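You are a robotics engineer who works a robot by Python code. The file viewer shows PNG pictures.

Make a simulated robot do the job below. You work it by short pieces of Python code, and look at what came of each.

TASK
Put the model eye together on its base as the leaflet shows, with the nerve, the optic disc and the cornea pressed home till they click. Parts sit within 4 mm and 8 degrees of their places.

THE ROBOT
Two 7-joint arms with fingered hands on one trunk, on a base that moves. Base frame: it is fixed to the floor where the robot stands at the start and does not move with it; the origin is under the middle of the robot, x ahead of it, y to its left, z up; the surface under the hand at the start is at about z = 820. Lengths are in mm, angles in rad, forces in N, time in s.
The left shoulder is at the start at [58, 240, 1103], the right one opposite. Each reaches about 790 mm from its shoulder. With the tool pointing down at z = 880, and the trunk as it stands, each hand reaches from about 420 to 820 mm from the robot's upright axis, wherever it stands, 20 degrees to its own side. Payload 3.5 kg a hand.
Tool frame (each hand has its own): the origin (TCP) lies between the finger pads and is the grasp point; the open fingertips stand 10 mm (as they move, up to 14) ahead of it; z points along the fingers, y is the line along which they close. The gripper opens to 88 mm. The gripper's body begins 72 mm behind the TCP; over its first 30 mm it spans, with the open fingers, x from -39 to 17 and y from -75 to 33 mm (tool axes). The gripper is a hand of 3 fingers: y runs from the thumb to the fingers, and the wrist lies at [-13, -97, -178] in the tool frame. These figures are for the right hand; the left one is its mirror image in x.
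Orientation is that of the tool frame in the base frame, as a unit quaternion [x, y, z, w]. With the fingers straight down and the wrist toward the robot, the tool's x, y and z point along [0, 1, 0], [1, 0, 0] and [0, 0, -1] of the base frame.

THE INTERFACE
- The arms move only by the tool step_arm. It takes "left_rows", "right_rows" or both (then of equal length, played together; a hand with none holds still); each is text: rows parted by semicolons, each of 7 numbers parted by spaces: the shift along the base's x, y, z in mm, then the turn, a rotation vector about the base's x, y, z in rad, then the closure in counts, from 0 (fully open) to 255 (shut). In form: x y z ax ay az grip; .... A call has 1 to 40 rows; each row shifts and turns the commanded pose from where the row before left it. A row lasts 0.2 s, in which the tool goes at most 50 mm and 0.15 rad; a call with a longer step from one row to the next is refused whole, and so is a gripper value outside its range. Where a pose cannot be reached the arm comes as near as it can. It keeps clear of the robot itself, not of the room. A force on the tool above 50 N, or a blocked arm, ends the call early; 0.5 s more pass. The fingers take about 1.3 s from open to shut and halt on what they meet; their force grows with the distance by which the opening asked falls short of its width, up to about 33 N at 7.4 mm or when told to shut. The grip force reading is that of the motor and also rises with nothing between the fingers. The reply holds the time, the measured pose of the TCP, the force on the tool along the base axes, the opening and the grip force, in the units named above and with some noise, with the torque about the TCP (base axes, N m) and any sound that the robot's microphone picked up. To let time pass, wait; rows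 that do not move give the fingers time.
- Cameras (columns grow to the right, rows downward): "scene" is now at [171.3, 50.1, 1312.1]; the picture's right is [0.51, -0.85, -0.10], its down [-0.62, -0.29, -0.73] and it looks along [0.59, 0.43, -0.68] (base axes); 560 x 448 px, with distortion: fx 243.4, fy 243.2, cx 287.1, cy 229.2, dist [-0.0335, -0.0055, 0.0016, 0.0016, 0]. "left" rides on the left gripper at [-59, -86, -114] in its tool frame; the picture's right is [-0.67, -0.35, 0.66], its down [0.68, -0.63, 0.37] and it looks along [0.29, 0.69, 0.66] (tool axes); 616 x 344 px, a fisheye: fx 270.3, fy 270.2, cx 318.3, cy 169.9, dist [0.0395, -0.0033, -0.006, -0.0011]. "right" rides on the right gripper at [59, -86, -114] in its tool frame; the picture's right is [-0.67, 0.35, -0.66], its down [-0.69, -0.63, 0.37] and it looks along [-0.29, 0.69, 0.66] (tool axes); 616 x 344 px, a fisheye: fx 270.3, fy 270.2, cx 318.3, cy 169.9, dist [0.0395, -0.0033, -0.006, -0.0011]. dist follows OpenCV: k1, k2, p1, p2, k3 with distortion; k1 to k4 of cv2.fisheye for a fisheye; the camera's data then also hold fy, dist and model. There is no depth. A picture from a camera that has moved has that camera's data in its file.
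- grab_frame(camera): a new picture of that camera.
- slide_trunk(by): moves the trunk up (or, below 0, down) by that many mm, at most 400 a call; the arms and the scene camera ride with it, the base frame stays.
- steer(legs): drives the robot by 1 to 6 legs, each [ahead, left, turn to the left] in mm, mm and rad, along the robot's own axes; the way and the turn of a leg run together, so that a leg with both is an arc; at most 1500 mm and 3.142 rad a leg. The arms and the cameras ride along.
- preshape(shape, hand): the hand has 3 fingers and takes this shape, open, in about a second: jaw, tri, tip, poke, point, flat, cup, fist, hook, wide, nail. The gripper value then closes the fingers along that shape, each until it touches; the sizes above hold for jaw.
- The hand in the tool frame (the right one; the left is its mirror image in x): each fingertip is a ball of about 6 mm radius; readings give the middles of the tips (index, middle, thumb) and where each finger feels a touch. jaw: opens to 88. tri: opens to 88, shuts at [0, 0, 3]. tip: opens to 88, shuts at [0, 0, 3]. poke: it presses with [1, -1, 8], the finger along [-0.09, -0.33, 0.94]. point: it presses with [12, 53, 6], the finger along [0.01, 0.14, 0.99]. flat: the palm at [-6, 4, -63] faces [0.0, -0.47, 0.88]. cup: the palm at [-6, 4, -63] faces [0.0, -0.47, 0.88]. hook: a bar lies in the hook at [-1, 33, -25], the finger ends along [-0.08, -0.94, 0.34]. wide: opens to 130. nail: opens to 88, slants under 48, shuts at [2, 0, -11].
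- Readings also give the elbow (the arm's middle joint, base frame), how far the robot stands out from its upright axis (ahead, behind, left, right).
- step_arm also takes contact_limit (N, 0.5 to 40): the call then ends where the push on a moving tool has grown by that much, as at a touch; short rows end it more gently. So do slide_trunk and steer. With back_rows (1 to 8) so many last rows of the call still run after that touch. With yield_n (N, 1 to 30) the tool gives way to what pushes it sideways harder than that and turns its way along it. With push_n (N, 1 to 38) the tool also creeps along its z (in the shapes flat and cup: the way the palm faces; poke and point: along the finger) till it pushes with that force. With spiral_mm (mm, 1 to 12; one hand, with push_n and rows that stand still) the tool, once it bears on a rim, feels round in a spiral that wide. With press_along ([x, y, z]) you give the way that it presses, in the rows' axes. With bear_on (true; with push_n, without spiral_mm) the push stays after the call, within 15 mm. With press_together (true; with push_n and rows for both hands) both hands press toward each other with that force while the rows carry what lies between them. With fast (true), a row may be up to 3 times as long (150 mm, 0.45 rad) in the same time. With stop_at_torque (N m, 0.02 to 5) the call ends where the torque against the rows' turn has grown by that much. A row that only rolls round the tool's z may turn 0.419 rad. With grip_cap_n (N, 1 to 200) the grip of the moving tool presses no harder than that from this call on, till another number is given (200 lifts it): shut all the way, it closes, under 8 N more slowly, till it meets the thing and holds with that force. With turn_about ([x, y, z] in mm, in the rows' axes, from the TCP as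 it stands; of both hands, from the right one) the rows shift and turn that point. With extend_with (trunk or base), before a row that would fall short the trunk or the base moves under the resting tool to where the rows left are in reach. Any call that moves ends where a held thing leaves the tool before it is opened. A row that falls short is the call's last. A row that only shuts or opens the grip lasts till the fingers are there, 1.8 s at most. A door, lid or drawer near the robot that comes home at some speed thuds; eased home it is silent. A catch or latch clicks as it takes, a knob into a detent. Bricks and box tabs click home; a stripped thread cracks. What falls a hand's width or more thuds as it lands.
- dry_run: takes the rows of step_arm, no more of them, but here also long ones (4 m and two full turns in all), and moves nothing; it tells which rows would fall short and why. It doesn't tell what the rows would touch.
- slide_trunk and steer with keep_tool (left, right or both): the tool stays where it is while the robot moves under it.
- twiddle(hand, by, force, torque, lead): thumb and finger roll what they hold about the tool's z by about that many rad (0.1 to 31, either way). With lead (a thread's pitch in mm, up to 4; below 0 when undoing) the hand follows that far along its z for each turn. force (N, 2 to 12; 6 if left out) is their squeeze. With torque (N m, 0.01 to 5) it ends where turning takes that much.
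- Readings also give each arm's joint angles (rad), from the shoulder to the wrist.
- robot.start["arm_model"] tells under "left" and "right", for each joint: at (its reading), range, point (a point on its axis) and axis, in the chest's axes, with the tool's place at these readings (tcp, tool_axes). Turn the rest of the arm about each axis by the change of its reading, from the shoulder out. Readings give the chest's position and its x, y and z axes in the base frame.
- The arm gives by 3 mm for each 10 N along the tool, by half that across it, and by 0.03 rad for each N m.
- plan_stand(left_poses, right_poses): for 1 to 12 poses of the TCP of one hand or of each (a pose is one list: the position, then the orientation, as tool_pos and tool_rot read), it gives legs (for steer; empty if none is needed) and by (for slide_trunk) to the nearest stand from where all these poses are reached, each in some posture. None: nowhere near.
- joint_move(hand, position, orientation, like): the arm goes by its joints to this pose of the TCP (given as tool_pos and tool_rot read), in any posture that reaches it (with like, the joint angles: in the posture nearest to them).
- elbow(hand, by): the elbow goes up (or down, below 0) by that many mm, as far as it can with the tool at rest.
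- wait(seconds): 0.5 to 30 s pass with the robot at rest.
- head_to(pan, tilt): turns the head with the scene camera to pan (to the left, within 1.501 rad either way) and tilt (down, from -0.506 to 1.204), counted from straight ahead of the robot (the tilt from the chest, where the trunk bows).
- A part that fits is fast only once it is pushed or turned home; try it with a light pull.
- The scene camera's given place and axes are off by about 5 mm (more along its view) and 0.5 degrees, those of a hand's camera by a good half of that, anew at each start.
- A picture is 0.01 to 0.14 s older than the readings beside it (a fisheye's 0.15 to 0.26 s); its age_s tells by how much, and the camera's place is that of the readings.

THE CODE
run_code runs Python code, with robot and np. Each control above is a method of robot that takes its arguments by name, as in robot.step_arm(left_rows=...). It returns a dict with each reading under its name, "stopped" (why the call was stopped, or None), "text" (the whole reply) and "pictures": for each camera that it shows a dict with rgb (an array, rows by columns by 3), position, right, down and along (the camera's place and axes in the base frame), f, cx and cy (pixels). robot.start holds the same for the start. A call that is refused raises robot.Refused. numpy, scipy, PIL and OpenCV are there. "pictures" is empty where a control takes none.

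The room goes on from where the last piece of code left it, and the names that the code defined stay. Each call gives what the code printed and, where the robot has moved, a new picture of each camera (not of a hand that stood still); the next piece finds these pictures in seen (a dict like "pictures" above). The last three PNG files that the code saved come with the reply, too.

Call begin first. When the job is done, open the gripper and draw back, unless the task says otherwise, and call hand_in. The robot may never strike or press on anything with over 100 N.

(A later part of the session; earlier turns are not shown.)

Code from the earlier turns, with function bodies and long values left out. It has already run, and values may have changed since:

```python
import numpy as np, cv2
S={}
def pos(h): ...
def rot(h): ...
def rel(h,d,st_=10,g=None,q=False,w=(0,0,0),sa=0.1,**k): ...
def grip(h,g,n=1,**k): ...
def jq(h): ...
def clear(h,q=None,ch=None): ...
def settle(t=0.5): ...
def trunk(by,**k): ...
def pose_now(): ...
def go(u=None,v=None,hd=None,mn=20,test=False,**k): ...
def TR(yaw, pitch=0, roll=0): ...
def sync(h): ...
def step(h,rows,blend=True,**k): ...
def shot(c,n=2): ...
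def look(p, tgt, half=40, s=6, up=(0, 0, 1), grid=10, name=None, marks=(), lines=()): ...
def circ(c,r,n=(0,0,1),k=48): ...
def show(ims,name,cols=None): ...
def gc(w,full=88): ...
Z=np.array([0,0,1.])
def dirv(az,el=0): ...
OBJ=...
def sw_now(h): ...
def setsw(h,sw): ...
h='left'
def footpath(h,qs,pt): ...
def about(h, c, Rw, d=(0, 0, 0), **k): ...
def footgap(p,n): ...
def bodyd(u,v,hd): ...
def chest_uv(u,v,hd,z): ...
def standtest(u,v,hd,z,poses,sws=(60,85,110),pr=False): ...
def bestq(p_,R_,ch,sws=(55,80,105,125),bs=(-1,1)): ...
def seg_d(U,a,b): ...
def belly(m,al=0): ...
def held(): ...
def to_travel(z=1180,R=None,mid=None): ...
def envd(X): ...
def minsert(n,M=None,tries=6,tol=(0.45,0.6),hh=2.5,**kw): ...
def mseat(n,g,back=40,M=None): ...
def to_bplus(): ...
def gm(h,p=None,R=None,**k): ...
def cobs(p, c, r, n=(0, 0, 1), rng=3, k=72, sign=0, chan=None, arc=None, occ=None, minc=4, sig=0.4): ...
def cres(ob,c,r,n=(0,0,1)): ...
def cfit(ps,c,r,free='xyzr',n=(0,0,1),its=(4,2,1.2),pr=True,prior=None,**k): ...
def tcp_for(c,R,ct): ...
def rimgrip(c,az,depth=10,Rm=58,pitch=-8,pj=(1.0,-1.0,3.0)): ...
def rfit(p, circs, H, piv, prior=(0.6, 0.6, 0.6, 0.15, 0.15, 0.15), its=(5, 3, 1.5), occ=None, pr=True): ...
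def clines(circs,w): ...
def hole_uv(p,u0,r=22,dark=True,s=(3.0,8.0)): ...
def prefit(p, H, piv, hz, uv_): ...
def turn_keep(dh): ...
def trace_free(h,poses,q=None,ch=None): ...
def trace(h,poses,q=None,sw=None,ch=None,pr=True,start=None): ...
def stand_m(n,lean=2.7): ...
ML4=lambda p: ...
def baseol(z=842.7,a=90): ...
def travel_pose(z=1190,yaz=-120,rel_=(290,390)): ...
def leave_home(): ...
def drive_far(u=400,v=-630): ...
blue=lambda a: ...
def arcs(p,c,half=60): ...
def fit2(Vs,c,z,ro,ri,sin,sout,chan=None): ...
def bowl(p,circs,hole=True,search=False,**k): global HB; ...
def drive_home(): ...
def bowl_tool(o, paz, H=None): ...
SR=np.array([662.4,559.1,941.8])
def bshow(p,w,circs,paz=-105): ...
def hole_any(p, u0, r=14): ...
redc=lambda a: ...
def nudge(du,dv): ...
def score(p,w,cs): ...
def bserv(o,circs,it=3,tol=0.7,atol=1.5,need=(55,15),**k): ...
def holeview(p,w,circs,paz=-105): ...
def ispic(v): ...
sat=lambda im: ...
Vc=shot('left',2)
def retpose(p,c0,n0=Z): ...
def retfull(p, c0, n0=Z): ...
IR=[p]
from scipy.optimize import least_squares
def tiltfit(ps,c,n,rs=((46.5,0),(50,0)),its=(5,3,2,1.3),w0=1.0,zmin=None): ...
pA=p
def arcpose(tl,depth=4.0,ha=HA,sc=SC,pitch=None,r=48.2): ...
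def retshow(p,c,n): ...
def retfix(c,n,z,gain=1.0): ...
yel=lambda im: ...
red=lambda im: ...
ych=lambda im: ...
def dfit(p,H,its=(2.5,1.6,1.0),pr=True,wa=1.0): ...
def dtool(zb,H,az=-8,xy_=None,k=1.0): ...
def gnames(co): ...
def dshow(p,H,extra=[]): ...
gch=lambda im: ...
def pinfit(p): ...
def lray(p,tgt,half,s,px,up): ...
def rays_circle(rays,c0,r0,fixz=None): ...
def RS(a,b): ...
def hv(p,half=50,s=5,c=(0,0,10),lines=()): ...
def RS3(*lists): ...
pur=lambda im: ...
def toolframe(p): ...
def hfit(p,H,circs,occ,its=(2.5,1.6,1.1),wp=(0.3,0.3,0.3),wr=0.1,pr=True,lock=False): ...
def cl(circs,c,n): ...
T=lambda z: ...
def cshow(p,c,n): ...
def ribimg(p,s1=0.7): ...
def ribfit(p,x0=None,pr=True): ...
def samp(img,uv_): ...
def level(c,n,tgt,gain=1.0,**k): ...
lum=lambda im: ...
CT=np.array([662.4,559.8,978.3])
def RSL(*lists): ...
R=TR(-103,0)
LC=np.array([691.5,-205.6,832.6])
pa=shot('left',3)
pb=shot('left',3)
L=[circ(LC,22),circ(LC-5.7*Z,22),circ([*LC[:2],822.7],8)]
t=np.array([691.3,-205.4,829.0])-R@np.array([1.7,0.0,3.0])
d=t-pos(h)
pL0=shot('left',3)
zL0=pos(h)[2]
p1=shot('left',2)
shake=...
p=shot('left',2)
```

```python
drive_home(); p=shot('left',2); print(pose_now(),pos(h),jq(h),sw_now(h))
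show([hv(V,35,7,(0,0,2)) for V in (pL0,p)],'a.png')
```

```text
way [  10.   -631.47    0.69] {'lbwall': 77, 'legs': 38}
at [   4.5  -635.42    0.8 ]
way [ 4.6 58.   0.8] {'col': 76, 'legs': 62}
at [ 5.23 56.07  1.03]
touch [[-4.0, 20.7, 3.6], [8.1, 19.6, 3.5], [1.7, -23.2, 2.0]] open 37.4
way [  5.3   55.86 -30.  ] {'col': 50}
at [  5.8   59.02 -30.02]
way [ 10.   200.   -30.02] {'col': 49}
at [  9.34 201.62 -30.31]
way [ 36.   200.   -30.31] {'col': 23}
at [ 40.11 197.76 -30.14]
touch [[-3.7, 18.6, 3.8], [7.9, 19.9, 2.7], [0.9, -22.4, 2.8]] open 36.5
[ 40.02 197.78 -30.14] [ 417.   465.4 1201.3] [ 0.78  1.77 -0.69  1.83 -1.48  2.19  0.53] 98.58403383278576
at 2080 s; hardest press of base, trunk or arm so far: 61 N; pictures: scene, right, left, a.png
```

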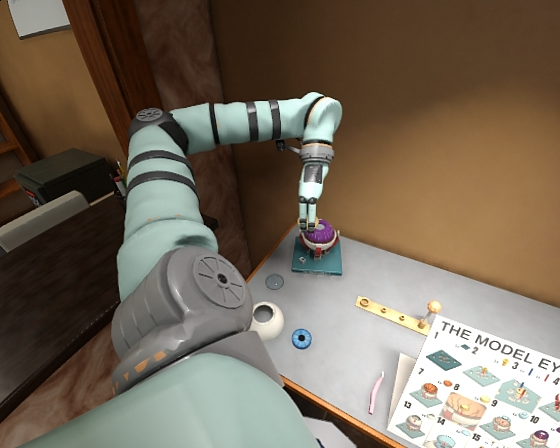

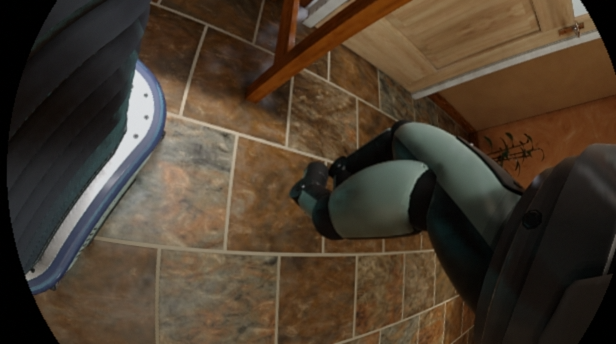

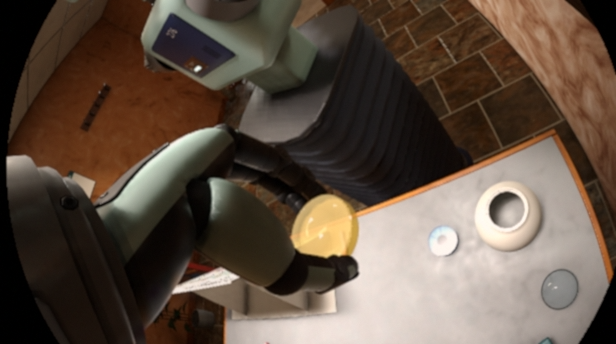

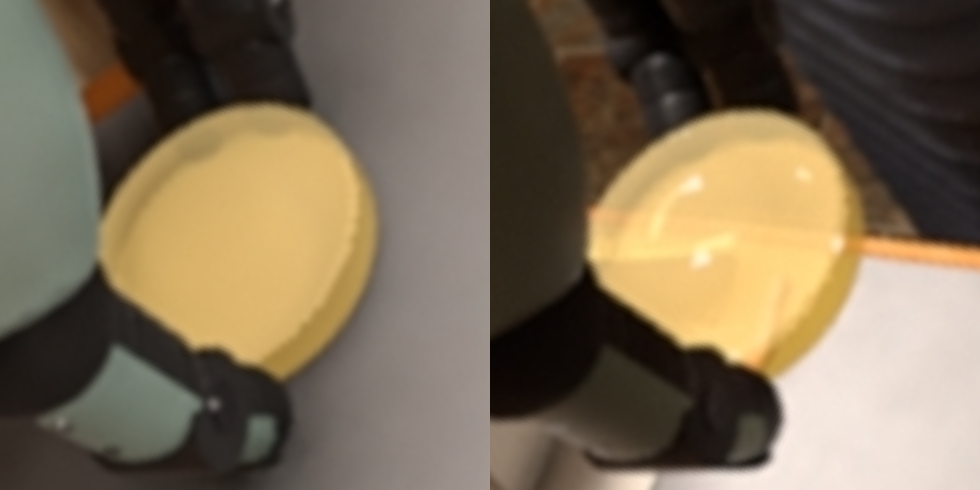

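```python
gm(h,[560,480,1215],TR(-85,0),ch=3)
if sw_now(h)<105: setsw(h,108); sync(h)
trunk(1130-S['chest position'][2]); sync(h); print(pos(h),jq(h),sw_now(h),min(clear(h).items(),key=lambda x:x[1]))
T0,Rt=toolframe(pL0); ych=lambda im: im[...,0].astype(float)-im[...,2]
LEN=[(0,22.0,dict(k=72,sign=-1,chan=ych,minc=3,arc=[(0,360)]))]
# silhouette: far half is the top edge, near half the bottom edge
def lfit(p,H,its=(2.5,1.5,1.0),wp=(0.1,0.1,1.0),wr=0.15,chan=ych,r=22.0,th=6.0,occ=None,pr=True,sign=-1,minc=3):
    T0,Rt=toolframe(p); c0=T0+Rt@H[0]; n0=Rt@H[1]; c=c0.copy(); n=n0.copy(); e1=np.cross(n0,Rt[:,1]); e1/=np.linalg.norm(e1); e2=np.cross(n0,e1)
    for rng in its:
        v=p['position']-c; a=np.degrees(np.arctan2(v[1],v[0]))
        obs=[(0,cobs(p,c,r,n,rng,k=90,sign=sign,chan=chan,minc=minc,occ=occ,arc=[(a+95,a+265)])),(-th,cobs(p,c-th*n,r,n,rng,k=90,sign=sign,chan=chan,minc=minc,occ=occ,arc=[(a-85,a+85)]))]
        def f(x):
            n_=n0+x[3]*e1+x[4]*e2; n_/=np.linalg.norm(n_); c_=c0+x[:3]
            return np.concatenate([cres(o,c_+n_*z,r,n_) for z,o in obs if o]+[np.array(wp)*(Rt.T@x[:3]),wr*np.degrees(x[3:5])])
        x=least_squares(f,np.zeros(5),loss='soft_l1',f_scale=0.25).x; c=c0+x[:3]; n=n0+x[3]*e1+x[4]*e2; n/=np.linalg.norm(n)
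    H=(Rt.T@(c-T0),Rt.T@n)
    if pr: print('top edge',c,'tilt',np.degrees(n[:2]),'n',[len(o) for _,o in obs],'med',[round(float(np.median(abs(cres(o,c+n*z,r,n)))),2) for z,o in obs if o],'hand',H[0],np.degrees(H[1][:2]))
    return H,c,n
OCL=np.array([[0,100],[235,120],[296,245],[302,254],[335,252],[360,256],[362,278],[320,295],[270,295],[200,255],[140,344],[0,344]],np.float32)
HL0=(np.array([1.3,-1.6,zL0-832.6]),np.array([0,0,-1.])); HL0,c,n=lfit(pL0,HL0,occ=OCL,wr=1)
R=TR(-80,0); T=lambda z: np.array([*CT[:2],z])-R@HL0[0]
print(trace(h,[(T(1020),R),(T(987),R)]))
gm(h,T(1020),R,ch=3); gm(h,T(1000),R,contact_limit=4); settle()
p=shot('left',3); HL,c,n=lfit(p,(HL0[0]+[0,0,0.5],HL0[1]),occ=OCL)
cs,_,_=cfit([p],SR,60,free='xy',sign=-1,k=120,its=(2.5,1.3),occ=OCL,minc=2)
def lshow(p,c,n,r=22,th=6):
    s=shot('scene',3); show([look(p,CT,45,6.5,up=rot(h)[:,1],lines=[circ(c,r,n),circ(c-th*n,r,n),circ(CT,23.2),circ(CT,35.3)]),look(p,CT,45,6.5,up=rot(h)[:,1]),look(s,CT,45,6.5)],'a.png')
lshow(p,c,n)
```

```text
err 3.0 mm 0.6 deg q [ 0.78  1.66 -0.61  1.43 -1.38  1.67  1.53] sw 90 ('bwall', 205) left p=[ 562.6  478.7 1214.4] F=[0.4 0.4 0.3] T=[0.   0.01 0.  ] open=36.5 ff=5.8
elbow 60 None sw 107 [ 1.64  1.75 -1.71  1.46 -1.07  1.47  1.46] ('bwall', 205)
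trunk None [25.1, 195.5, 1125.9] [0.155, -0.0589, 0.9861] [-204.0, 251.0]
[ 561.3  478.8 1043.8] [ 1.16  1.96 -1.05  1.61 -1.06  1.5   1.48] 105.78440779170052 ('ledge', 112)
top edge [ 692.06 -205.08  833.31] tilt [0.64 2.21] n [25, 25] med [0.09, 0.08] hand [ 2.99  0.49 -1.39] [-0.09 -2.31]
    [ 1.45  1.6  -1.42  0.82 -1.21  1.83  1.05] (0.69, 2) ('bwall', 101) e 0.002
    [ 1.28  1.59 -1.28  0.85 -1.19  1.76  1.07] (0.69, 2) ('eye', 73) e 0.002
(array([ 1.28,  1.59, -1.28,  0.85, -1.19,  1.76,  1.07]), (0.69, 2), ('eye', 73), np.float64(0.0019426305058771293))
err 2.4 mm 0.6 deg q [ 1.23  1.62 -1.08  0.9  -1.34  1.84  1.12] sw 98 ('ledge', 104) left p=[ 658.   557.8 1018.7] F=[-0.2 -1.   0.7] T=[ 0.02 -0.01  0.03] open=35.8 ff=6.3
err 2.5 mm 0.5 deg q [ 1.18  1.62 -1.07  0.91 -1.29  1.79  1.12] sw 100 ('eye', 89) left p=[658.  558.4 997.1] F=[-0.1  0.7 -0.2] T=[-0.01  0.03  0.02] open=35.8 ff=6.5
top edge [662.16 559.1  998.37] tilt [2.15 1.3 ] n [24, 24] med [0.1, 0.1] hand [ 3.98  0.28 -0.83] [ 2.87 -0.73]
cfit c [662.15 558.84 941.8 ] r 60.00 tilt [0. 0.] n 74 med 0.12
at 2095 s; hardest press of base, trunk or arm so far: 61 N; pictures: scene, right, left, a.png
```

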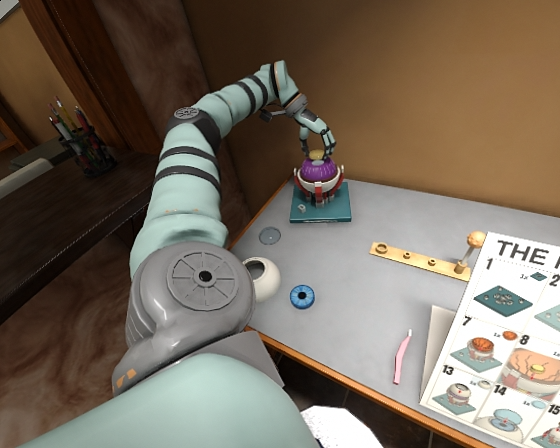

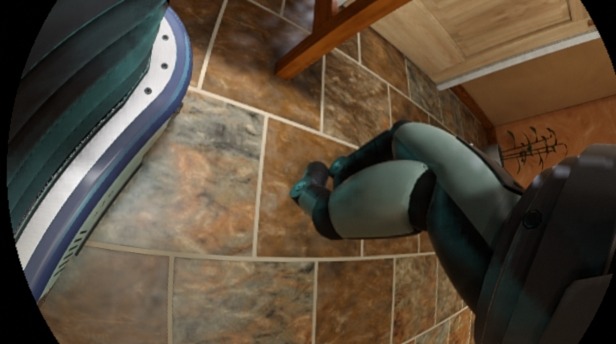

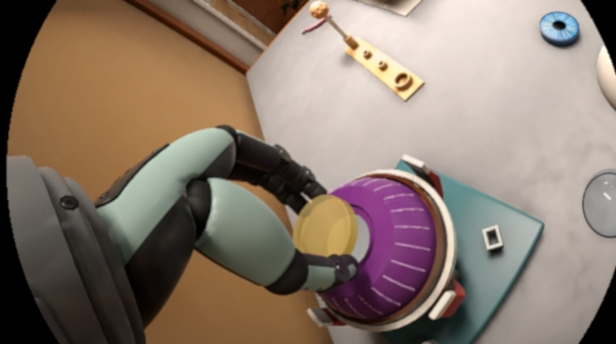

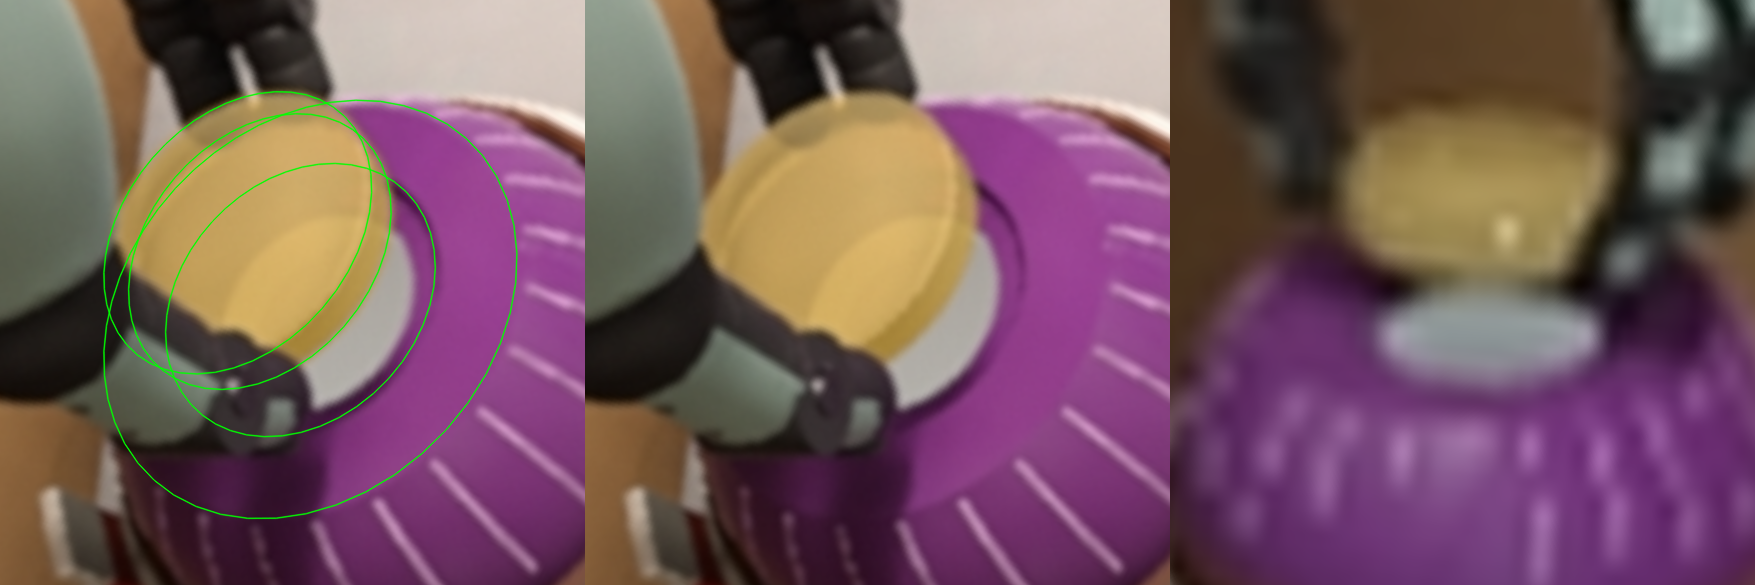

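```python
level(c,n,[662.4,559.2,990.0],gain=0.7,contact_limit=3.5)
for i in range(6):
    r=rel(h,(0,0,-1.2),st_=1.2,q=True); settle(); F=S['left_mean force']; print(pos(h),F)
    if F[2]>0.7: break
print(S['left_touch'])
p=shot('left',3); HL,c,n=lfit(p,HL,occ=OCL)
cs,_,_=cfit([p],SR,60,free='xy',sign=-1,k=120,its=(2.5,1.3),occ=OCL,minc=2); lshow(p,c,n)
```

```text
left p=[658.1 559.6 990.2] F=[0.  1.2 0.2] T=[-0.01 -0.01  0.02] open=37.2 ff=5.6
[659.1 559.8 987.1] [-0.01, 0.43, -0.16]
[659.  560.7 986.8] [0.12, -0.09, -0.48]
[659.2 560.4 986.5] [-0.25, 0.04, 1.71]
[[-6.4, 20.7, 6.4], [8.0, 20.2, 3.7], [0.7, -21.2, 3.3]]
top edge [663.06 560.56 987.08] tilt [-0.58  1.13] n [24, 25] med [0.1, 0.08] hand [ 4.1   0.28 -0.82] [ 1.57 -1.77]
cfit c [663.22 558.65 941.8 ] r 60.00 tilt [0. 0.] n 78 med 0.17
at 2100 s; hardest press of base, trunk or arm so far: 61 N; pictures: scene, left, a.png
```

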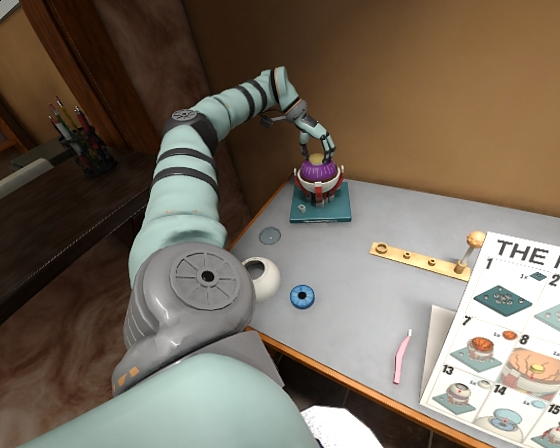

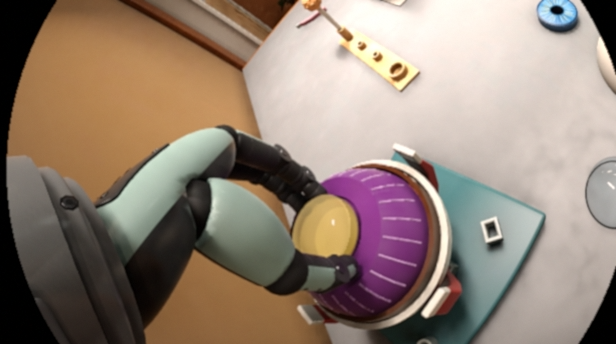

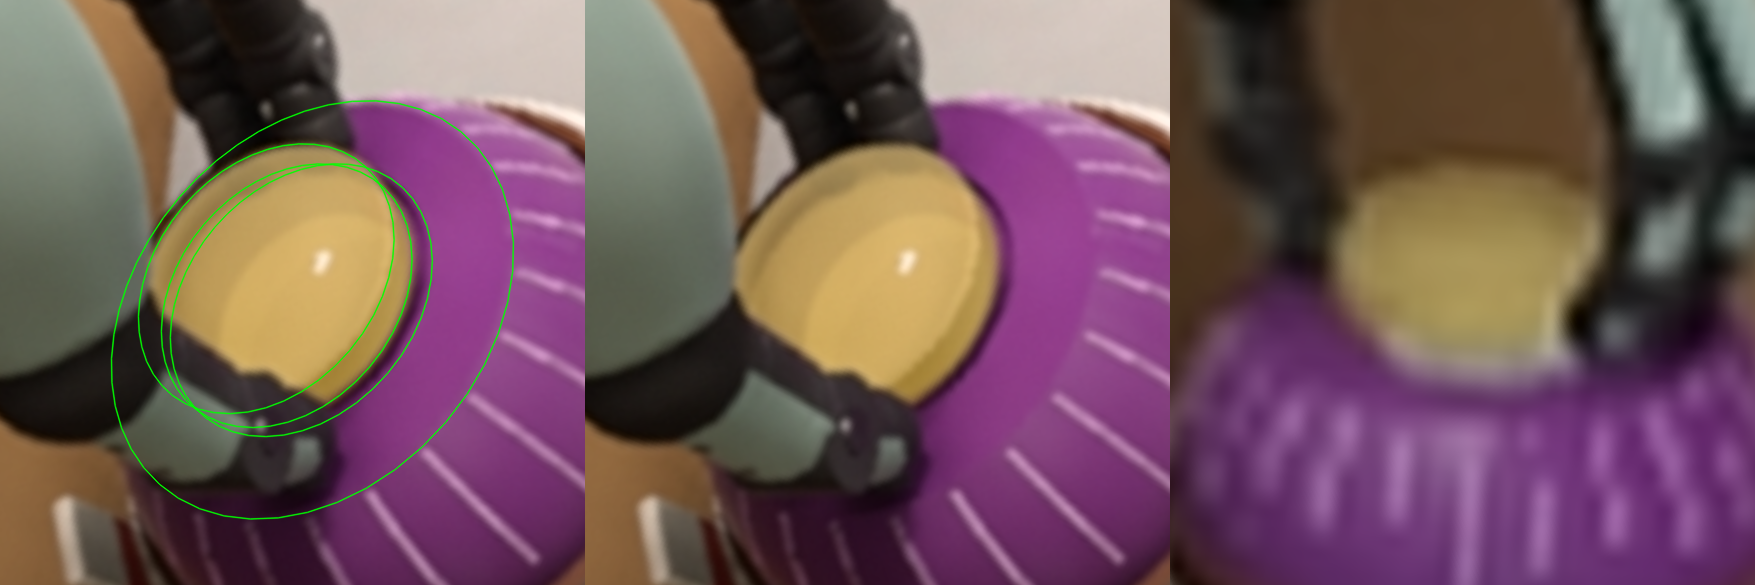

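```python
rel(h,(0,0,1.0),q=True); rel(h,(0.2,-1.4,0),q=True); settle()
p=shot('left',3); HL,c,n=lfit(p,HL,occ=OCL); cs,_,_=cfit([p],SR,60,free='xy',sign=-1,k=120,its=(2.5,1.3),occ=OCL,minc=2)
off=c[:2]-cs[:2]-np.array([-0.3,0.4]); print('off',off)
if np.linalg.norm(off)>0.8: rel(h,(-off[0]*0.8,-off[1]*0.8,0),q=True)
grip(h,gc(48),2); grip(h,gc(54),1,grip_cap_n=200)
rel(h,(0,0,22),st_=8,contact_limit=4)
VV=[]
for t in ([668,540,1015],[690,555,1020]):
    gm(h,t,TR(-80,0),q=True); settle(); VV.append(shot('left',3))
s=shot('scene',3)
LT=CT+3.7*Z; L=[circ(LT,22),circ(CT,23.2),circ(CT,35.3)]
show([look(V,CT,42,6.5,up=dirv(-80),lines=L) for V in VV]+[look(s,CT,42,6.5)],'a.png'); show([look(V,CT,42,6.5,up=dirv(-80)) for V in VV],'b.png')
```

```text
top edge [661.95 560.8  987.31] tilt [-0.65  1.27] n [24, 25] med [0.01, 0.07] hand [ 3.96  0.19 -0.81] [ 1.52 -1.98]
cfit c [662.46 559.23 941.8 ] r 60.00 tilt [0. 0.] n 76 med 0.17
off [-0.21  1.18]
left p=[658.6 558.1 985.5] F=[ 0.1 -0.8  0.5] T=[-0.01  0.01 -0.01] open=46.8 ff=0.1
left p=[658.6 558.1 985.5] F=[ 0.2 -1.   0.1] T=[-0.03  0.    0.03] open=53.2 ff=0.0
left p=[ 658.6  556.8 1007.5] F=[ 0.7 -0.2  0.1] T=[0.   0.04 0.  ] open=53.6 ff=0.0
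at 2110 s; hardest press of base, trunk or arm so far: 61 N; pictures: scene, left, a.png, b.png
```

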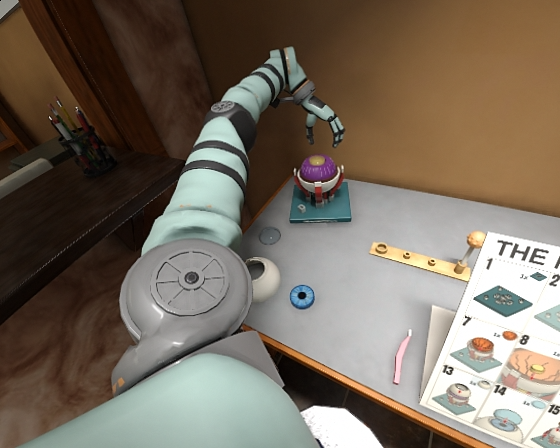

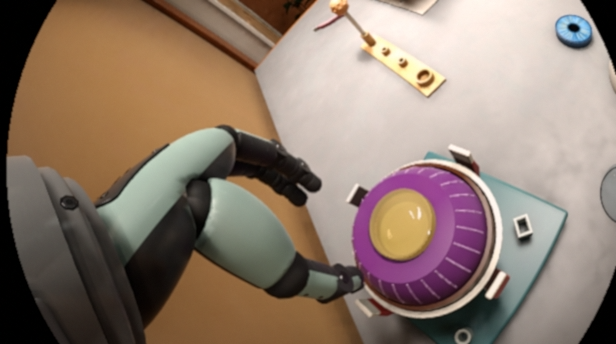

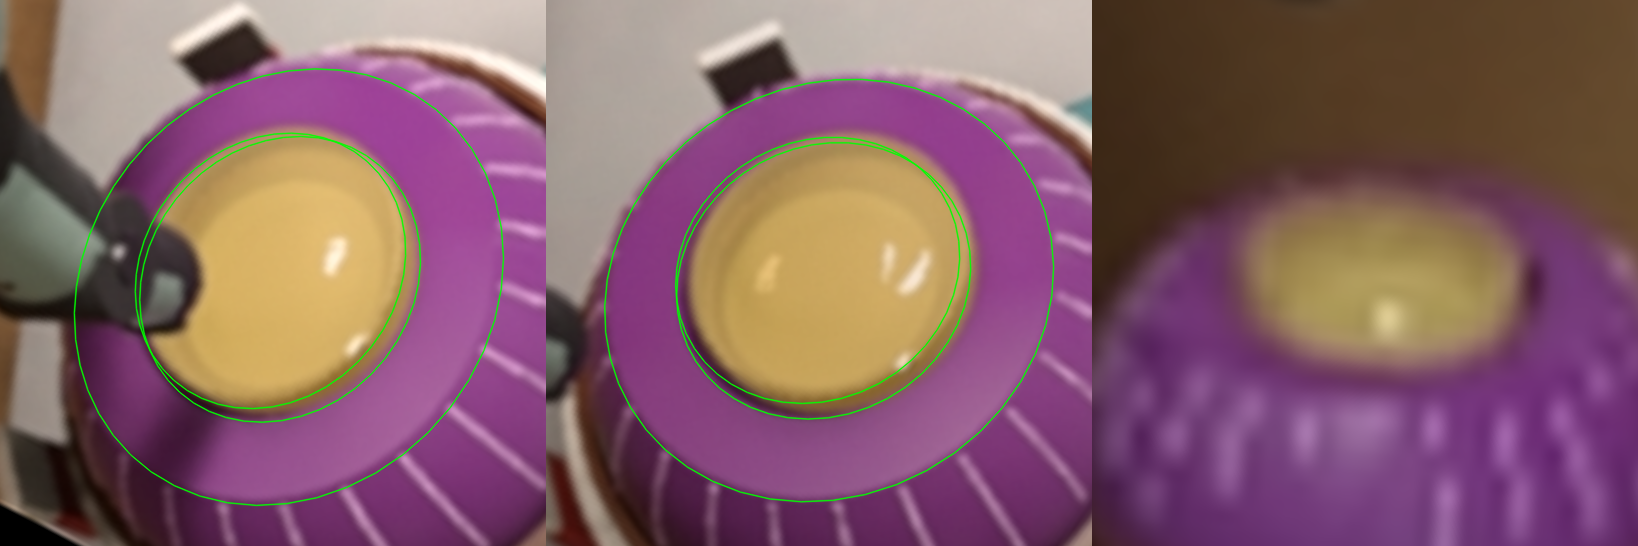

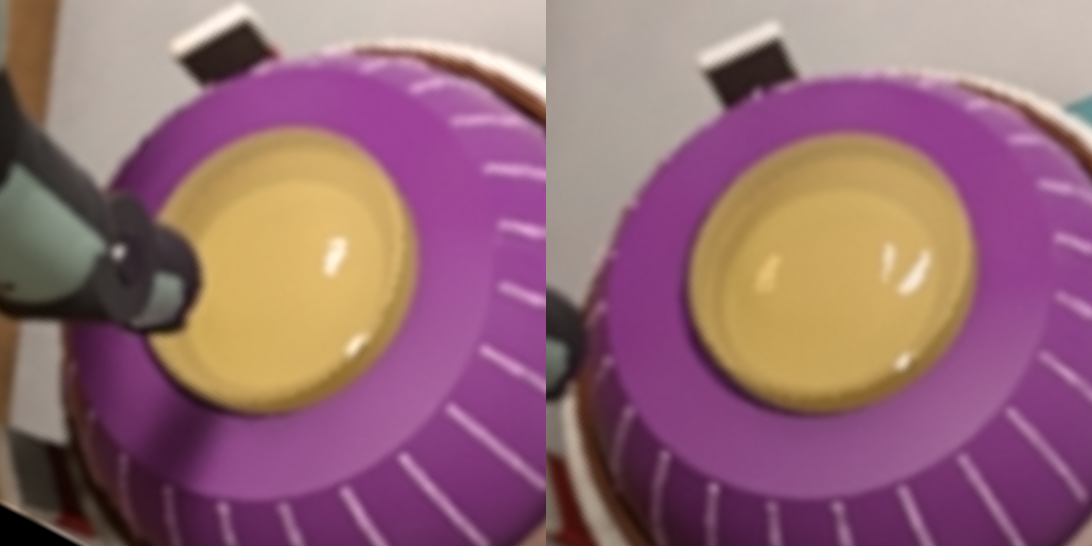

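```python
def edgefit(ps,c,n,r,th,chan,sign=-1,its=(2.5,1.5,1.0),occ=OCL,minc=3,near=True):
    c=np.array(c,float); n=np.array(n,float)
    for rng in its:
        obs=[]
        for p in ps:
            v=p['position']-c; a=np.degrees(np.arctan2(v[1],v[0]))
            obs+=[(0,cobs(p,c,r,n,rng,k=90,sign=sign,chan=chan,minc=minc,occ=occ,arc=[(a+95,a+265)]))]
            if near: obs+=[(-th,cobs(p,c-th*n,r,n,rng,k=90,sign=sign,chan=chan,minc=minc,occ=occ,arc=[(a-85,a+85)]))]
        def f(x):
            n_=np.array([x[3],x[4],1]); n_/=np.linalg.norm(n_); return np.concatenate([cres(o,x[:3]+n_*z,r,n_) for z,o in obs if o])
        s_=least_squares(f,[*c,n[0]/n[2],n[1]/n[2]],loss='soft_l1',f_scale=0.25); x=s_.x; c=x[:3]; n=np.array([x[3],x[4],1]); n/=np.linalg.norm(n)
    print('edge',c,'tilt',np.degrees(n[:2]),[len(o) for _,o in obs],'med %.2f'%np.median(abs(s_.fun))); return c,n
gm(h,[655,500,1010],TR(-100,0),q=True); settle(); VV.append(shot('left',3))
gm(h,[700,590,1010],TR(-62,0),q=True); settle(); VV.append(shot('left',3))
for V in VV: cfit([V],SR,60,free='xy',sign=-1,k=120,its=(2.5,1.3),occ=OCL,minc=2)
c,n=edgefit(VV,LT,Z,22,3.7,ych)
ct,_,nt=cfit(VV,CT,35.3,free='xyzab',sign=0,k=90,its=(1.5,1.0),minc=1.0,occ=OCL)
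L=[circ(c,22,n),circ(ct,35.3,nt)]
show([look(V,CT,42,5,up=dirv(-80),lines=L) for V in VV]+[look(V,CT,42,5,up=dirv(-80)) for V in VV],'a.png',cols=4)
```

```text
cfit c [663.68 558.26 941.8 ] r 60.00 tilt [0. 0.] n 73 med 0.21
cfit c [662.39 558.43 941.8 ] r 60.00 tilt [0. 0.] n 90 med 0.15
cfit c [662.42 558.87 941.8 ] r 60.00 tilt [0. 0.] n 55 med 0.10
cfit c [663.69 558.89 941.8 ] r 60.00 tilt [0. 0.] n 96 med 0.13
edge [660.52 560.42 984.06] tilt [4.03 0.26] [26, 43, 42, 42, 28, 32, 40, 38] med 0.33
cfit c [662.61 559.79 979.08] r 35.30 tilt [-0.13 -0.69] n 256 med 0.28
at 2116 s; hardest press of base, trunk or arm so far: 61 N; pictures: scene, left, a.png
```

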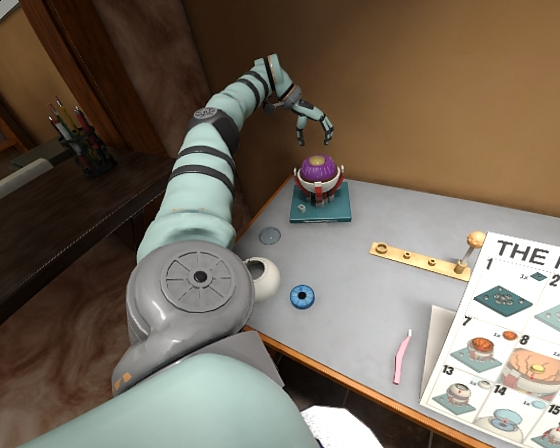

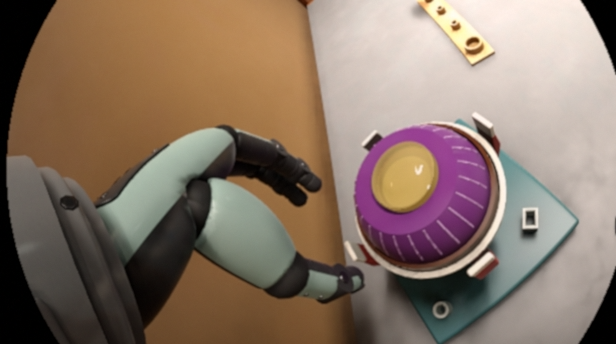

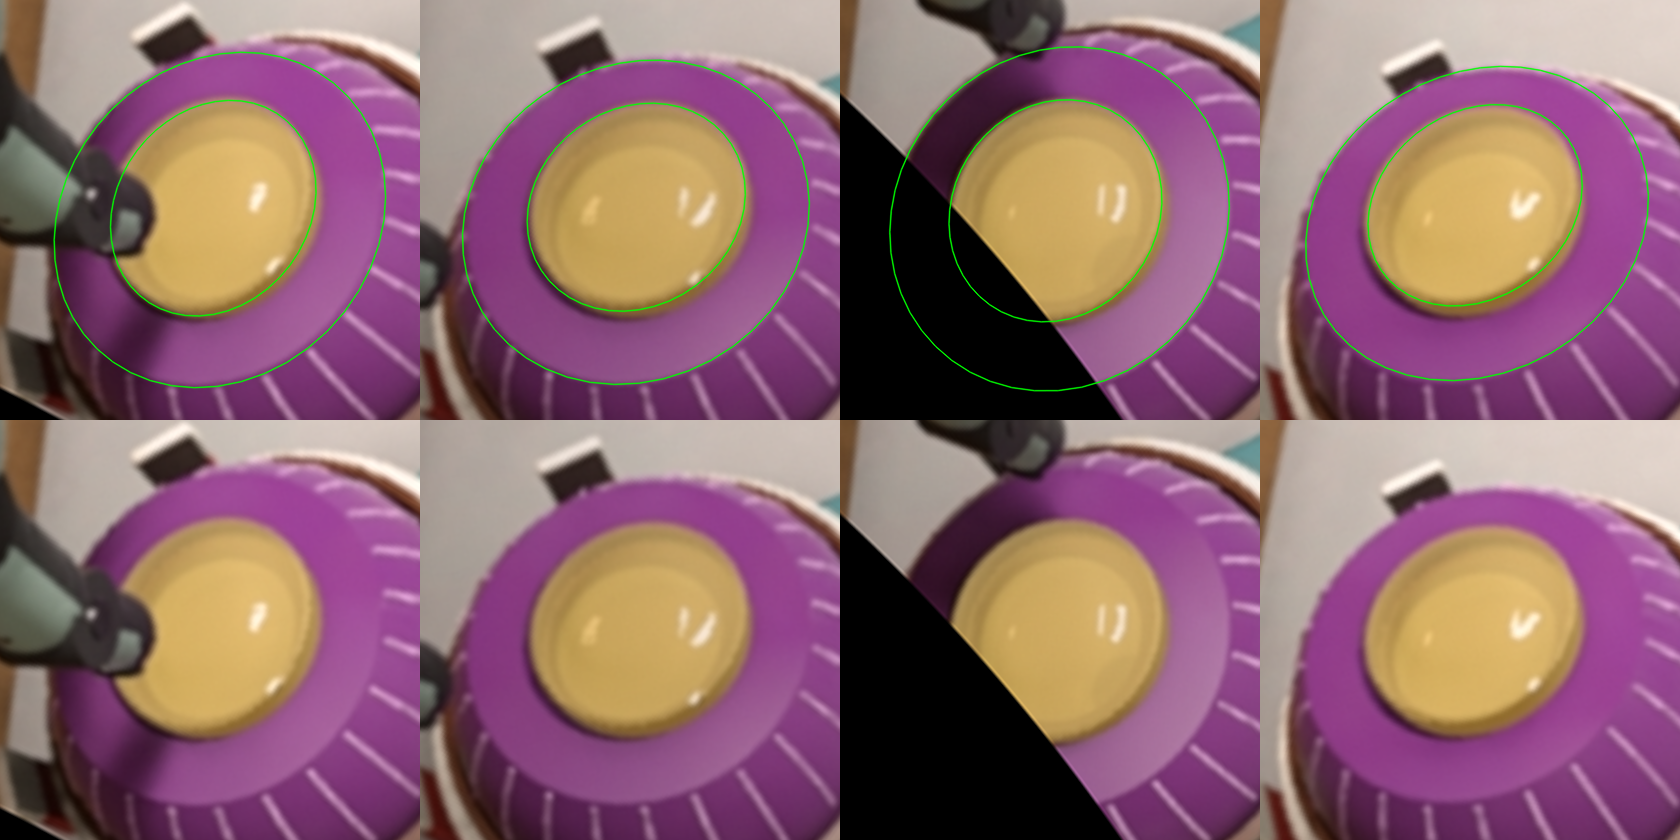

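```python
R=TR(-90,0); grip(h,gc(8),2); print(S['left_fingertips']); f=np.array(S['left_fingertips'][1])
ball=lambda x,z: np.array([x,560.2,z])-R@f
gm(h,ball(626,1005),R); gm(h,ball(627,990),R,contact_limit=4); settle(); d=ball(627,985.2)-pos(h); print(d)
rel(h,d,st_=1.5,contact_limit=3.5); settle(); print(pos(h)+rot(h)@f,S['left_mean force'])
pa=shot('left',2)
for i in range(8):
    rel(h,(1.2,0,0),st_=1.2,q=True); settle(); b=pos(h)+rot(h)@f; F=S['left_mean force']; print(b,F)
    if b[0]>635.0 or F[0]<-1.2: break
pb=shot('left',2)
rel(h,(-3,0,3),q=True); rel(h,(0,0,20),st_=10,q=True)
VV=[]
for t,az in (([690,555,1015],-80),([700,590,1010],-62)):
    gm(h,t,TR(az,0),q=True); settle(); VV.append(shot('left',3))
c,n=edgefit(VV,LT,Z,22,3.7,ych); ct,_,nt=cfit(VV,CT,35.3,free='xyzab',sign=0,k=90,its=(1.5,1.0),minc=1.0,occ=OCL)
show([look(V,CT,42,5,up=dirv(-80)) for V in [pa,pb]+VV],'a.png',cols=4)
```

```text
left p=[ 700.5  590.9 1008.4] F=[ 0.8 -0.3 -1. ] T=[-0.04  0.04  0.02] open=8.0 ff=0.0
[[-4.7, 7.7, 3.1], [9.3, 9.1, 1.6], [0.6, -6.2, 1.1]]
err 1.8 mm 0.2 deg q [ 1.1   1.73 -1.04  1.05 -1.27  1.89  0.95] sw 103 ('ledge', 91) left p=[ 615.8  568.  1007.4] F=[-0.3 -0.1 -0.5] T=[ 0.06 -0.01  0.06] open=7.4 ff=0.0
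err 0.4 mm 0.3 deg q [ 1.06  1.72 -1.05  1.05 -1.24  1.84  0.94] sw 105 ('eye', 80) left p=[617.3 569.4 991.6] F=[0.1 0.4 0.6] T=[ 0.01 -0.01  0.01] open=7.4 ff=0.0
[ 0.4 -0.2 -5.2]
left p=[616.9 569.5 986.6] F=[0.9 0.2 0.7] T=[-0.03  0.01  0.02] open=7.4 ff=0.0
[626.22 560.32 985.14] [0.22, 0.27, 0.02]
[627.62 560.32 984.54] [0.18, -0.11, 0.09]
[630.22 561.72 984.54] [-0.03, -0.32, -0.04]
[631.52 560.42 984.04] [-0.09, 0.04, -0.05]
[631.72 561.72 984.24] [0.12, 0.31, 0.01]
[632.82 559.72 985.04] [0.16, -0.1, -0.06]
[633.92 560.92 984.34] [0.06, 0.23, -0.19]
[636.92 560.72 984.4 ] [-0.05, 0.18, -0.06]
edge [663.05 560.37 981.18] tilt [-1.32  2.42] [42, 42, 43, 43] med 0.22
cfit c [662.71 560.14 978.45] r 35.30 tilt [ 0.43 -0.2 ] n 150 med 0.24
at 2139 s; hardest press of base, trunk or arm so far: 61 N; pictures: scene, left, a.png
```

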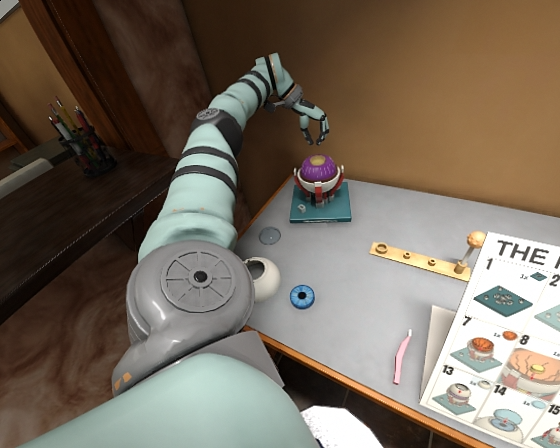

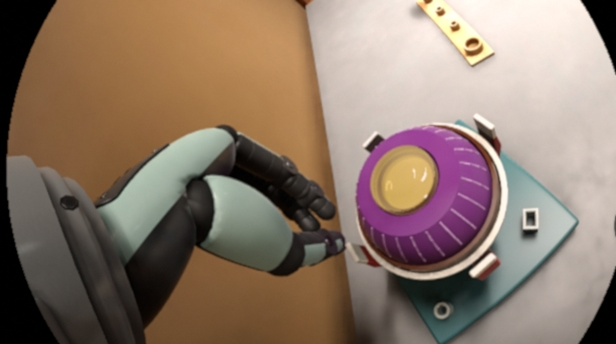

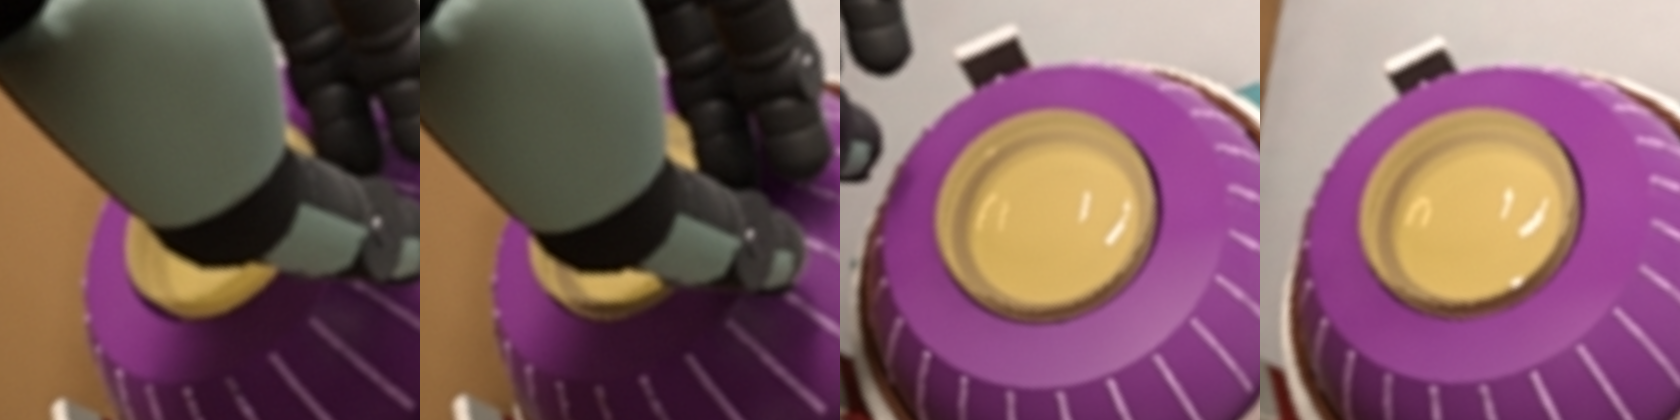

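```python
OBJ['eye']=([662.7,559.3],60,986)
IC=np.array([355,430,830.]); up=dirv(-105)
show([look(V,IC,45,6,up=up) for V in [IR[0],Vc if False else pA]]+[look(s,IC,45,6)],'a.png')
for hd,u,v in ((-30,40,200),(-30,-30,200),(-30,-90,200),(-30,-30,130),(-30,-90,130),(0,-40,100),(0,-95,100),(0,-95,160)):
    ch=chest_uv(u,v,hd,1120); print(hd,u,v,{k:int(x) for k,x in bodyd(u,v,hd).items() if x<60})
    for name,t in (('iris',[355,430,833]),('scl',[335,540,828]),('cor',[470,620,830])):
        res=[(bestq(np.array(t,float),TR(az,0),ch,sws=(100,120,135),bs=(1,)),az) for az in (-150,-125,-100,-75)]; b=max(res,key=lambda x:x[0][0]); print('    ',name,b[1],b[0])
```

```text
-30 40 200 {'col': 19}
     iris -150 (36, 120, array([ 0.52,  1.83, -0.9 ,  2.23, -1.33,  1.28,  0.83]), 0.28, ('sclera2', 53))
     scl -150 (15, 120, array([-1.01,  1.65,  0.54,  2.04, -1.49,  1.55,  0.44]), 0.15, ('sclera2', 15))
     cor -125 (33, 135, array([ 0.49,  1.83, -1.08,  1.39, -1.04,  1.62,  0.22]), 0.73, ('ledge', 33))
-30 -30 200 {}
     iris -150 (53, 120, array([ 1.08,  1.74, -1.44,  1.97, -1.3 ,  1.43,  0.65]), 0.54, ('sclera2', 53))
     scl -150 (15, 120, array([-0.42,  1.75,  0.03,  1.8 , -1.44,  1.67,  0.31]), 0.71, ('sclera2', 15))
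     cor -125 (46, 135, array([ 1.08,  1.61, -1.65,  0.97, -1.11,  1.86,  0.03]), 0.91, ('ledge', 46))
-30 -90 200 {}
     iris -150 (53, 120, array([ 1.25,  1.63, -1.58,  1.71, -1.29,  1.57,  0.49]), 0.81, ('sclera2', 53))
     scl -150 (15, 120, array([ 0.41,  1.73, -0.77,  1.58, -1.45,  1.79,  0.17]), 0.83, ('sclera2', 15))
     cor -100 (25, 135, array([ 1.03,  1.42, -1.61,  0.53, -0.95,  1.93,  0.24]), 0.5, ('ledge', 25))
-30 -30 130 {}
     iris -150 (53, 100, array([-0.16,  1.52,  0.01,  1.87, -1.74,  1.92,  0.44]), 0.65, ('sclera2', 53))
     scl -150 (15, 100, array([-0.51,  1.42,  0.34,  1.67, -1.97,  2.17, -0.  ]), 0.65, ('sclera2', 15))
     cor -125 (52, 100, array([ 0.57,  1.41, -0.59,  0.55, -2.07,  2.44, -0.39]), 0.42, ('ledge', 52))
-30 -90 130 {}
     iris -150 (53, 100, array([ 0.23,  1.53, -0.34,  1.62, -1.76,  2.02,  0.29]), 0.84, ('sclera2', 53))
     scl -150 (15, 100, array([-0.12,  1.49,  0.01,  1.41, -2.  ,  2.25, -0.14]), 0.61, ('sclera2', 15))
     cor -75 (3, 100, array([ 0.64,  1.37, -0.65,  0.31, -1.47,  1.97,  0.51]), 0.27, ('ledge', 3))
0 -40 100 {}
     iris -150 (53, 100, array([ 1.33,  1.06, -1.35,  1.4 , -1.75,  2.03,  0.25]), 0.83, ('sclera2', 53))
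     scl -150 (15, 100, array([ 1.19,  1.18, -1.23,  1.25, -1.98,  2.25, -0.14]), 0.61, ('sclera2', 15))
     cor -150 (-999,)
0 -95 100 {}
     iris -150 (53, 100, array([ 1.4 ,  0.89, -1.39,  1.03, -1.85,  2.19,  0.01]), 0.67, ('sclera2', 53))
     scl -150 (15, 100, array([ 1.32,  0.97, -1.31,  0.83, -2.11,  2.4 , -0.42]), 0.46, ('sclera2', 15))
     cor -150 (-999,)
0 -95 160 {}
     iris -150 (53, 100, array([ 1.45,  0.8 , -1.43,  1.06, -1.75,  2.1 ,  0.17]), 0.77, ('sclera2', 53))
     scl -150 (15, 100, array([ 1.35,  0.94, -1.35,  0.97, -1.95,  2.27, -0.16]), 0.59, ('sclera2', 15))
     cor -150 (-999,)
at 2139 s; hardest press of base, trunk or arm so far: 61 N; pictures: a.png
```

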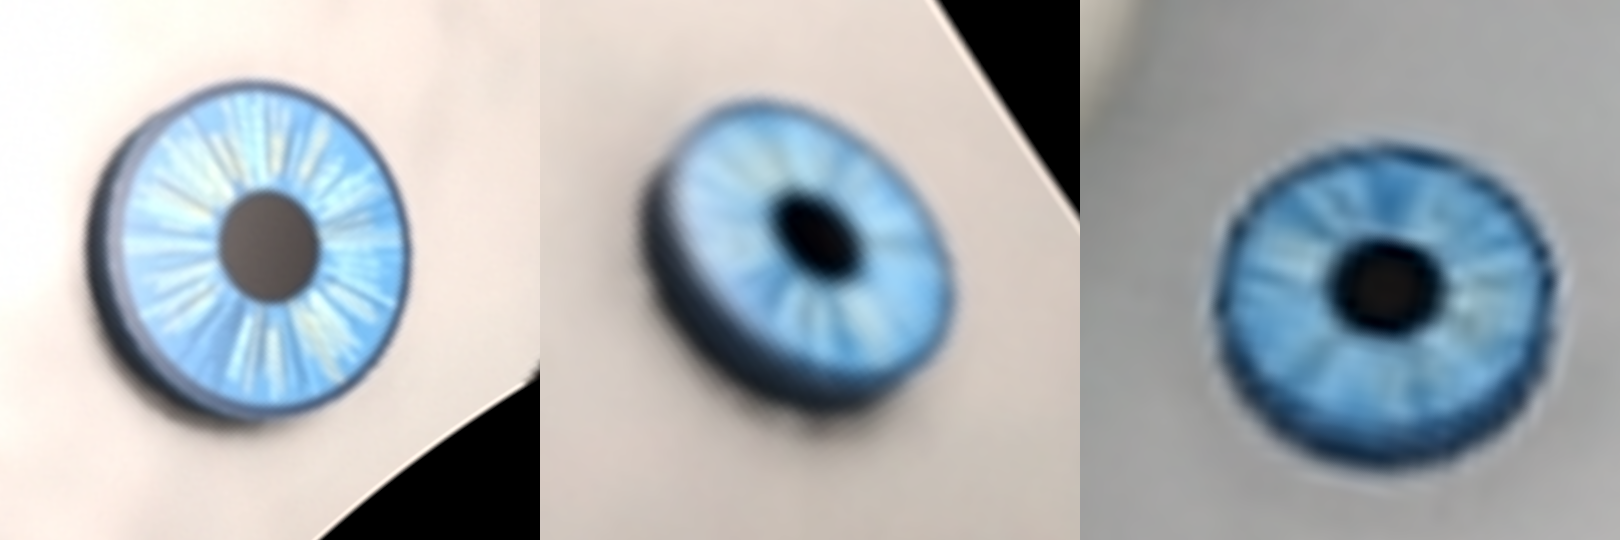

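```python
gm(h,[600,490,1030],TR(-105,0),ch=3,g=gc(66))
go(u=-30,v=198,mn=12); sync(h); print(pose_now(),pos(h),jq(h),sw_now(h))
R=TR(-140,0)
print(trace(h,[([420,430,960],TR(-130,0)),([355,430,880],R),([355,430,833],R)],sw=115))
```

```text
err 1.2 mm 0.4 deg q [ 1.19  1.68 -0.98  1.24 -1.4   1.99  0.95] sw 96 ('ledge', 100) left p=[ 600.3  490.3 1031.1] F=[-0.8 -0.6 -1. ] T=[-0.01  0.01 -0.02] open=66.1 ff=0.1
way [-30.   198.   -30.14] {'col': 19}
at [-30.59 202.68 -30.08]
[-30.59 202.68 -30.08] [ 530.9  479.3 1029.7] [ 1.19  1.68 -0.98  1.23 -1.4   1.99  0.94] 96.21748481813607
    [ 2.08  1.81 -2.2   1.78 -1.13  1.61  0.79] (0.33, 3) ('eye', 121) e 0.002
    [ 0.57  1.81 -0.8   1.99 -1.24  1.48  0.79] (0.33, 3) ('ledge', 74) e 0.002
    [ 0.56  1.71 -0.88  1.94 -1.3   1.41  0.8 ] (0.33, 3) ('sclera2', 45) e 0.002
(array([ 0.56,  1.71, -0.88,  1.94, -1.3 ,  1.41,  0.8 ]), (0.33, 3), ('sclera2', 45), np.float64(0.001967875868690826))
at 2145 s; hardest press of base, trunk or arm so far: 61 N; pictures: scene, right, left
```

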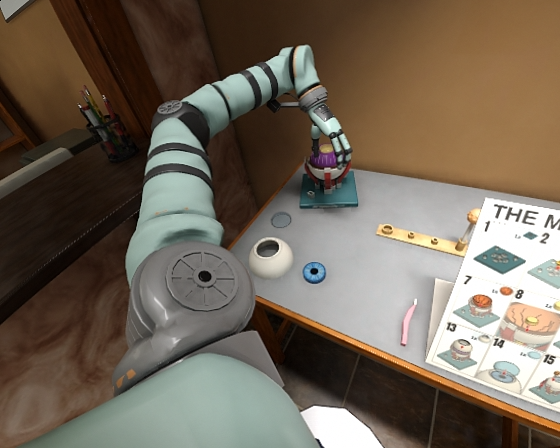

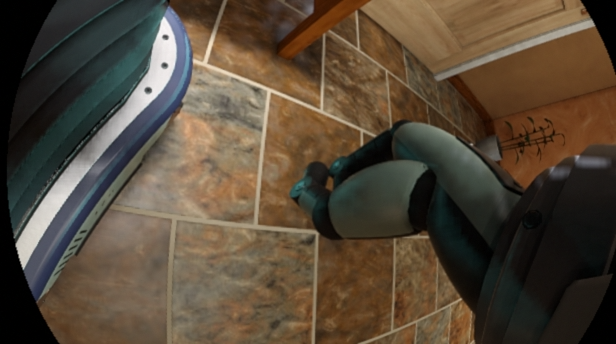

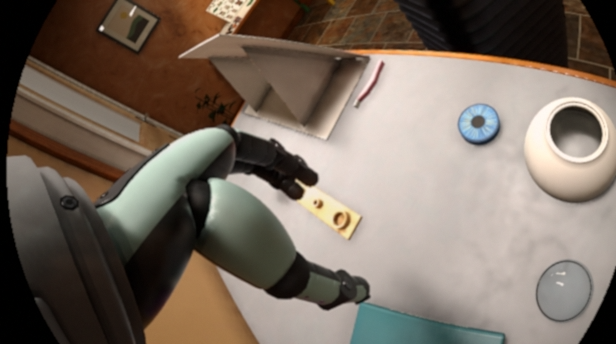

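```python
UV=[shot('left',3)]
gm(h,[430,430,960],TR(-125,0),ch=3); 
if sw_now(h)<114: setsw(h,117); sync(h)
settle(); UV.append(shot('left',3))
gm(h,[375,410,880],R,ch=3); settle(); IV=[shot('left',3)]
gm(h,[356,430,858],R); settle(); IV.append(shot('left',3)); print(S['left_fingertips'])
blu=lambda im: im[...,0].astype(float)
c,_,_=cfit(IV+[IR[0]],[354,430,834],8.2,free='xyzr',sign=1,k=48,its=(4,2.5,1.3),occ=OCL,chan=lambda im:im[...,2].astype(float))
show([look(V,[*c[:2],830],40,6.5,up=dirv(-140),lines=[circ(c,8.2),circ([*c[:2],822.7],26.8),circ([*c[:2],831],26.8)]) for V in IV+[IR[0]]],'a.png')
```

```text
err 2.6 mm 0.1 deg q [ 0.98  1.83 -0.98  1.77 -1.19  1.67  0.91] sw 108 ('ledge', 93) left p=[430.6 431.6 961.9] F=[0.5 0.3 0.2] T=[ 0.01  0.02 -0.01] open=66.1 ff=0.0
elbow 39 None sw 115 [ 2.21  1.82 -2.34  1.76 -1.09  1.57  0.85] ('ledge', 128)
err 3.0 mm 0.3 deg q [ 1.92  1.76 -2.24  1.96 -1.1   1.34  0.75] sw 123 ('sclera2', 97) left p=[372.5 411.7 879.6] F=[0.6 0.4 0.7] T=[-0.05 -0.02  0.01] open=66.1 ff=0.1
err 1.5 mm 0.3 deg q [ 1.86  1.8  -2.27  1.99 -1.12  1.28  0.72] sw 125 ('sclera2', 69) left p=[355.3 431.2 857.5] F=[ 0.9  0.1 -0.9] T=[-0.03 -0.02  0.02] open=66.1 ff=0.0
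[[-5.0, 39.0, 3.8], [9.0, 39.0, 3.0], [-0.4, -39.5, 3.0]]
cfit c [355.76 426.07 833.75] r 9.28 tilt [0. 0.] n 143 med 0.18
at 2155 s; hardest press of base, trunk or arm so far: 61 N; pictures: scene, left, a.png
```

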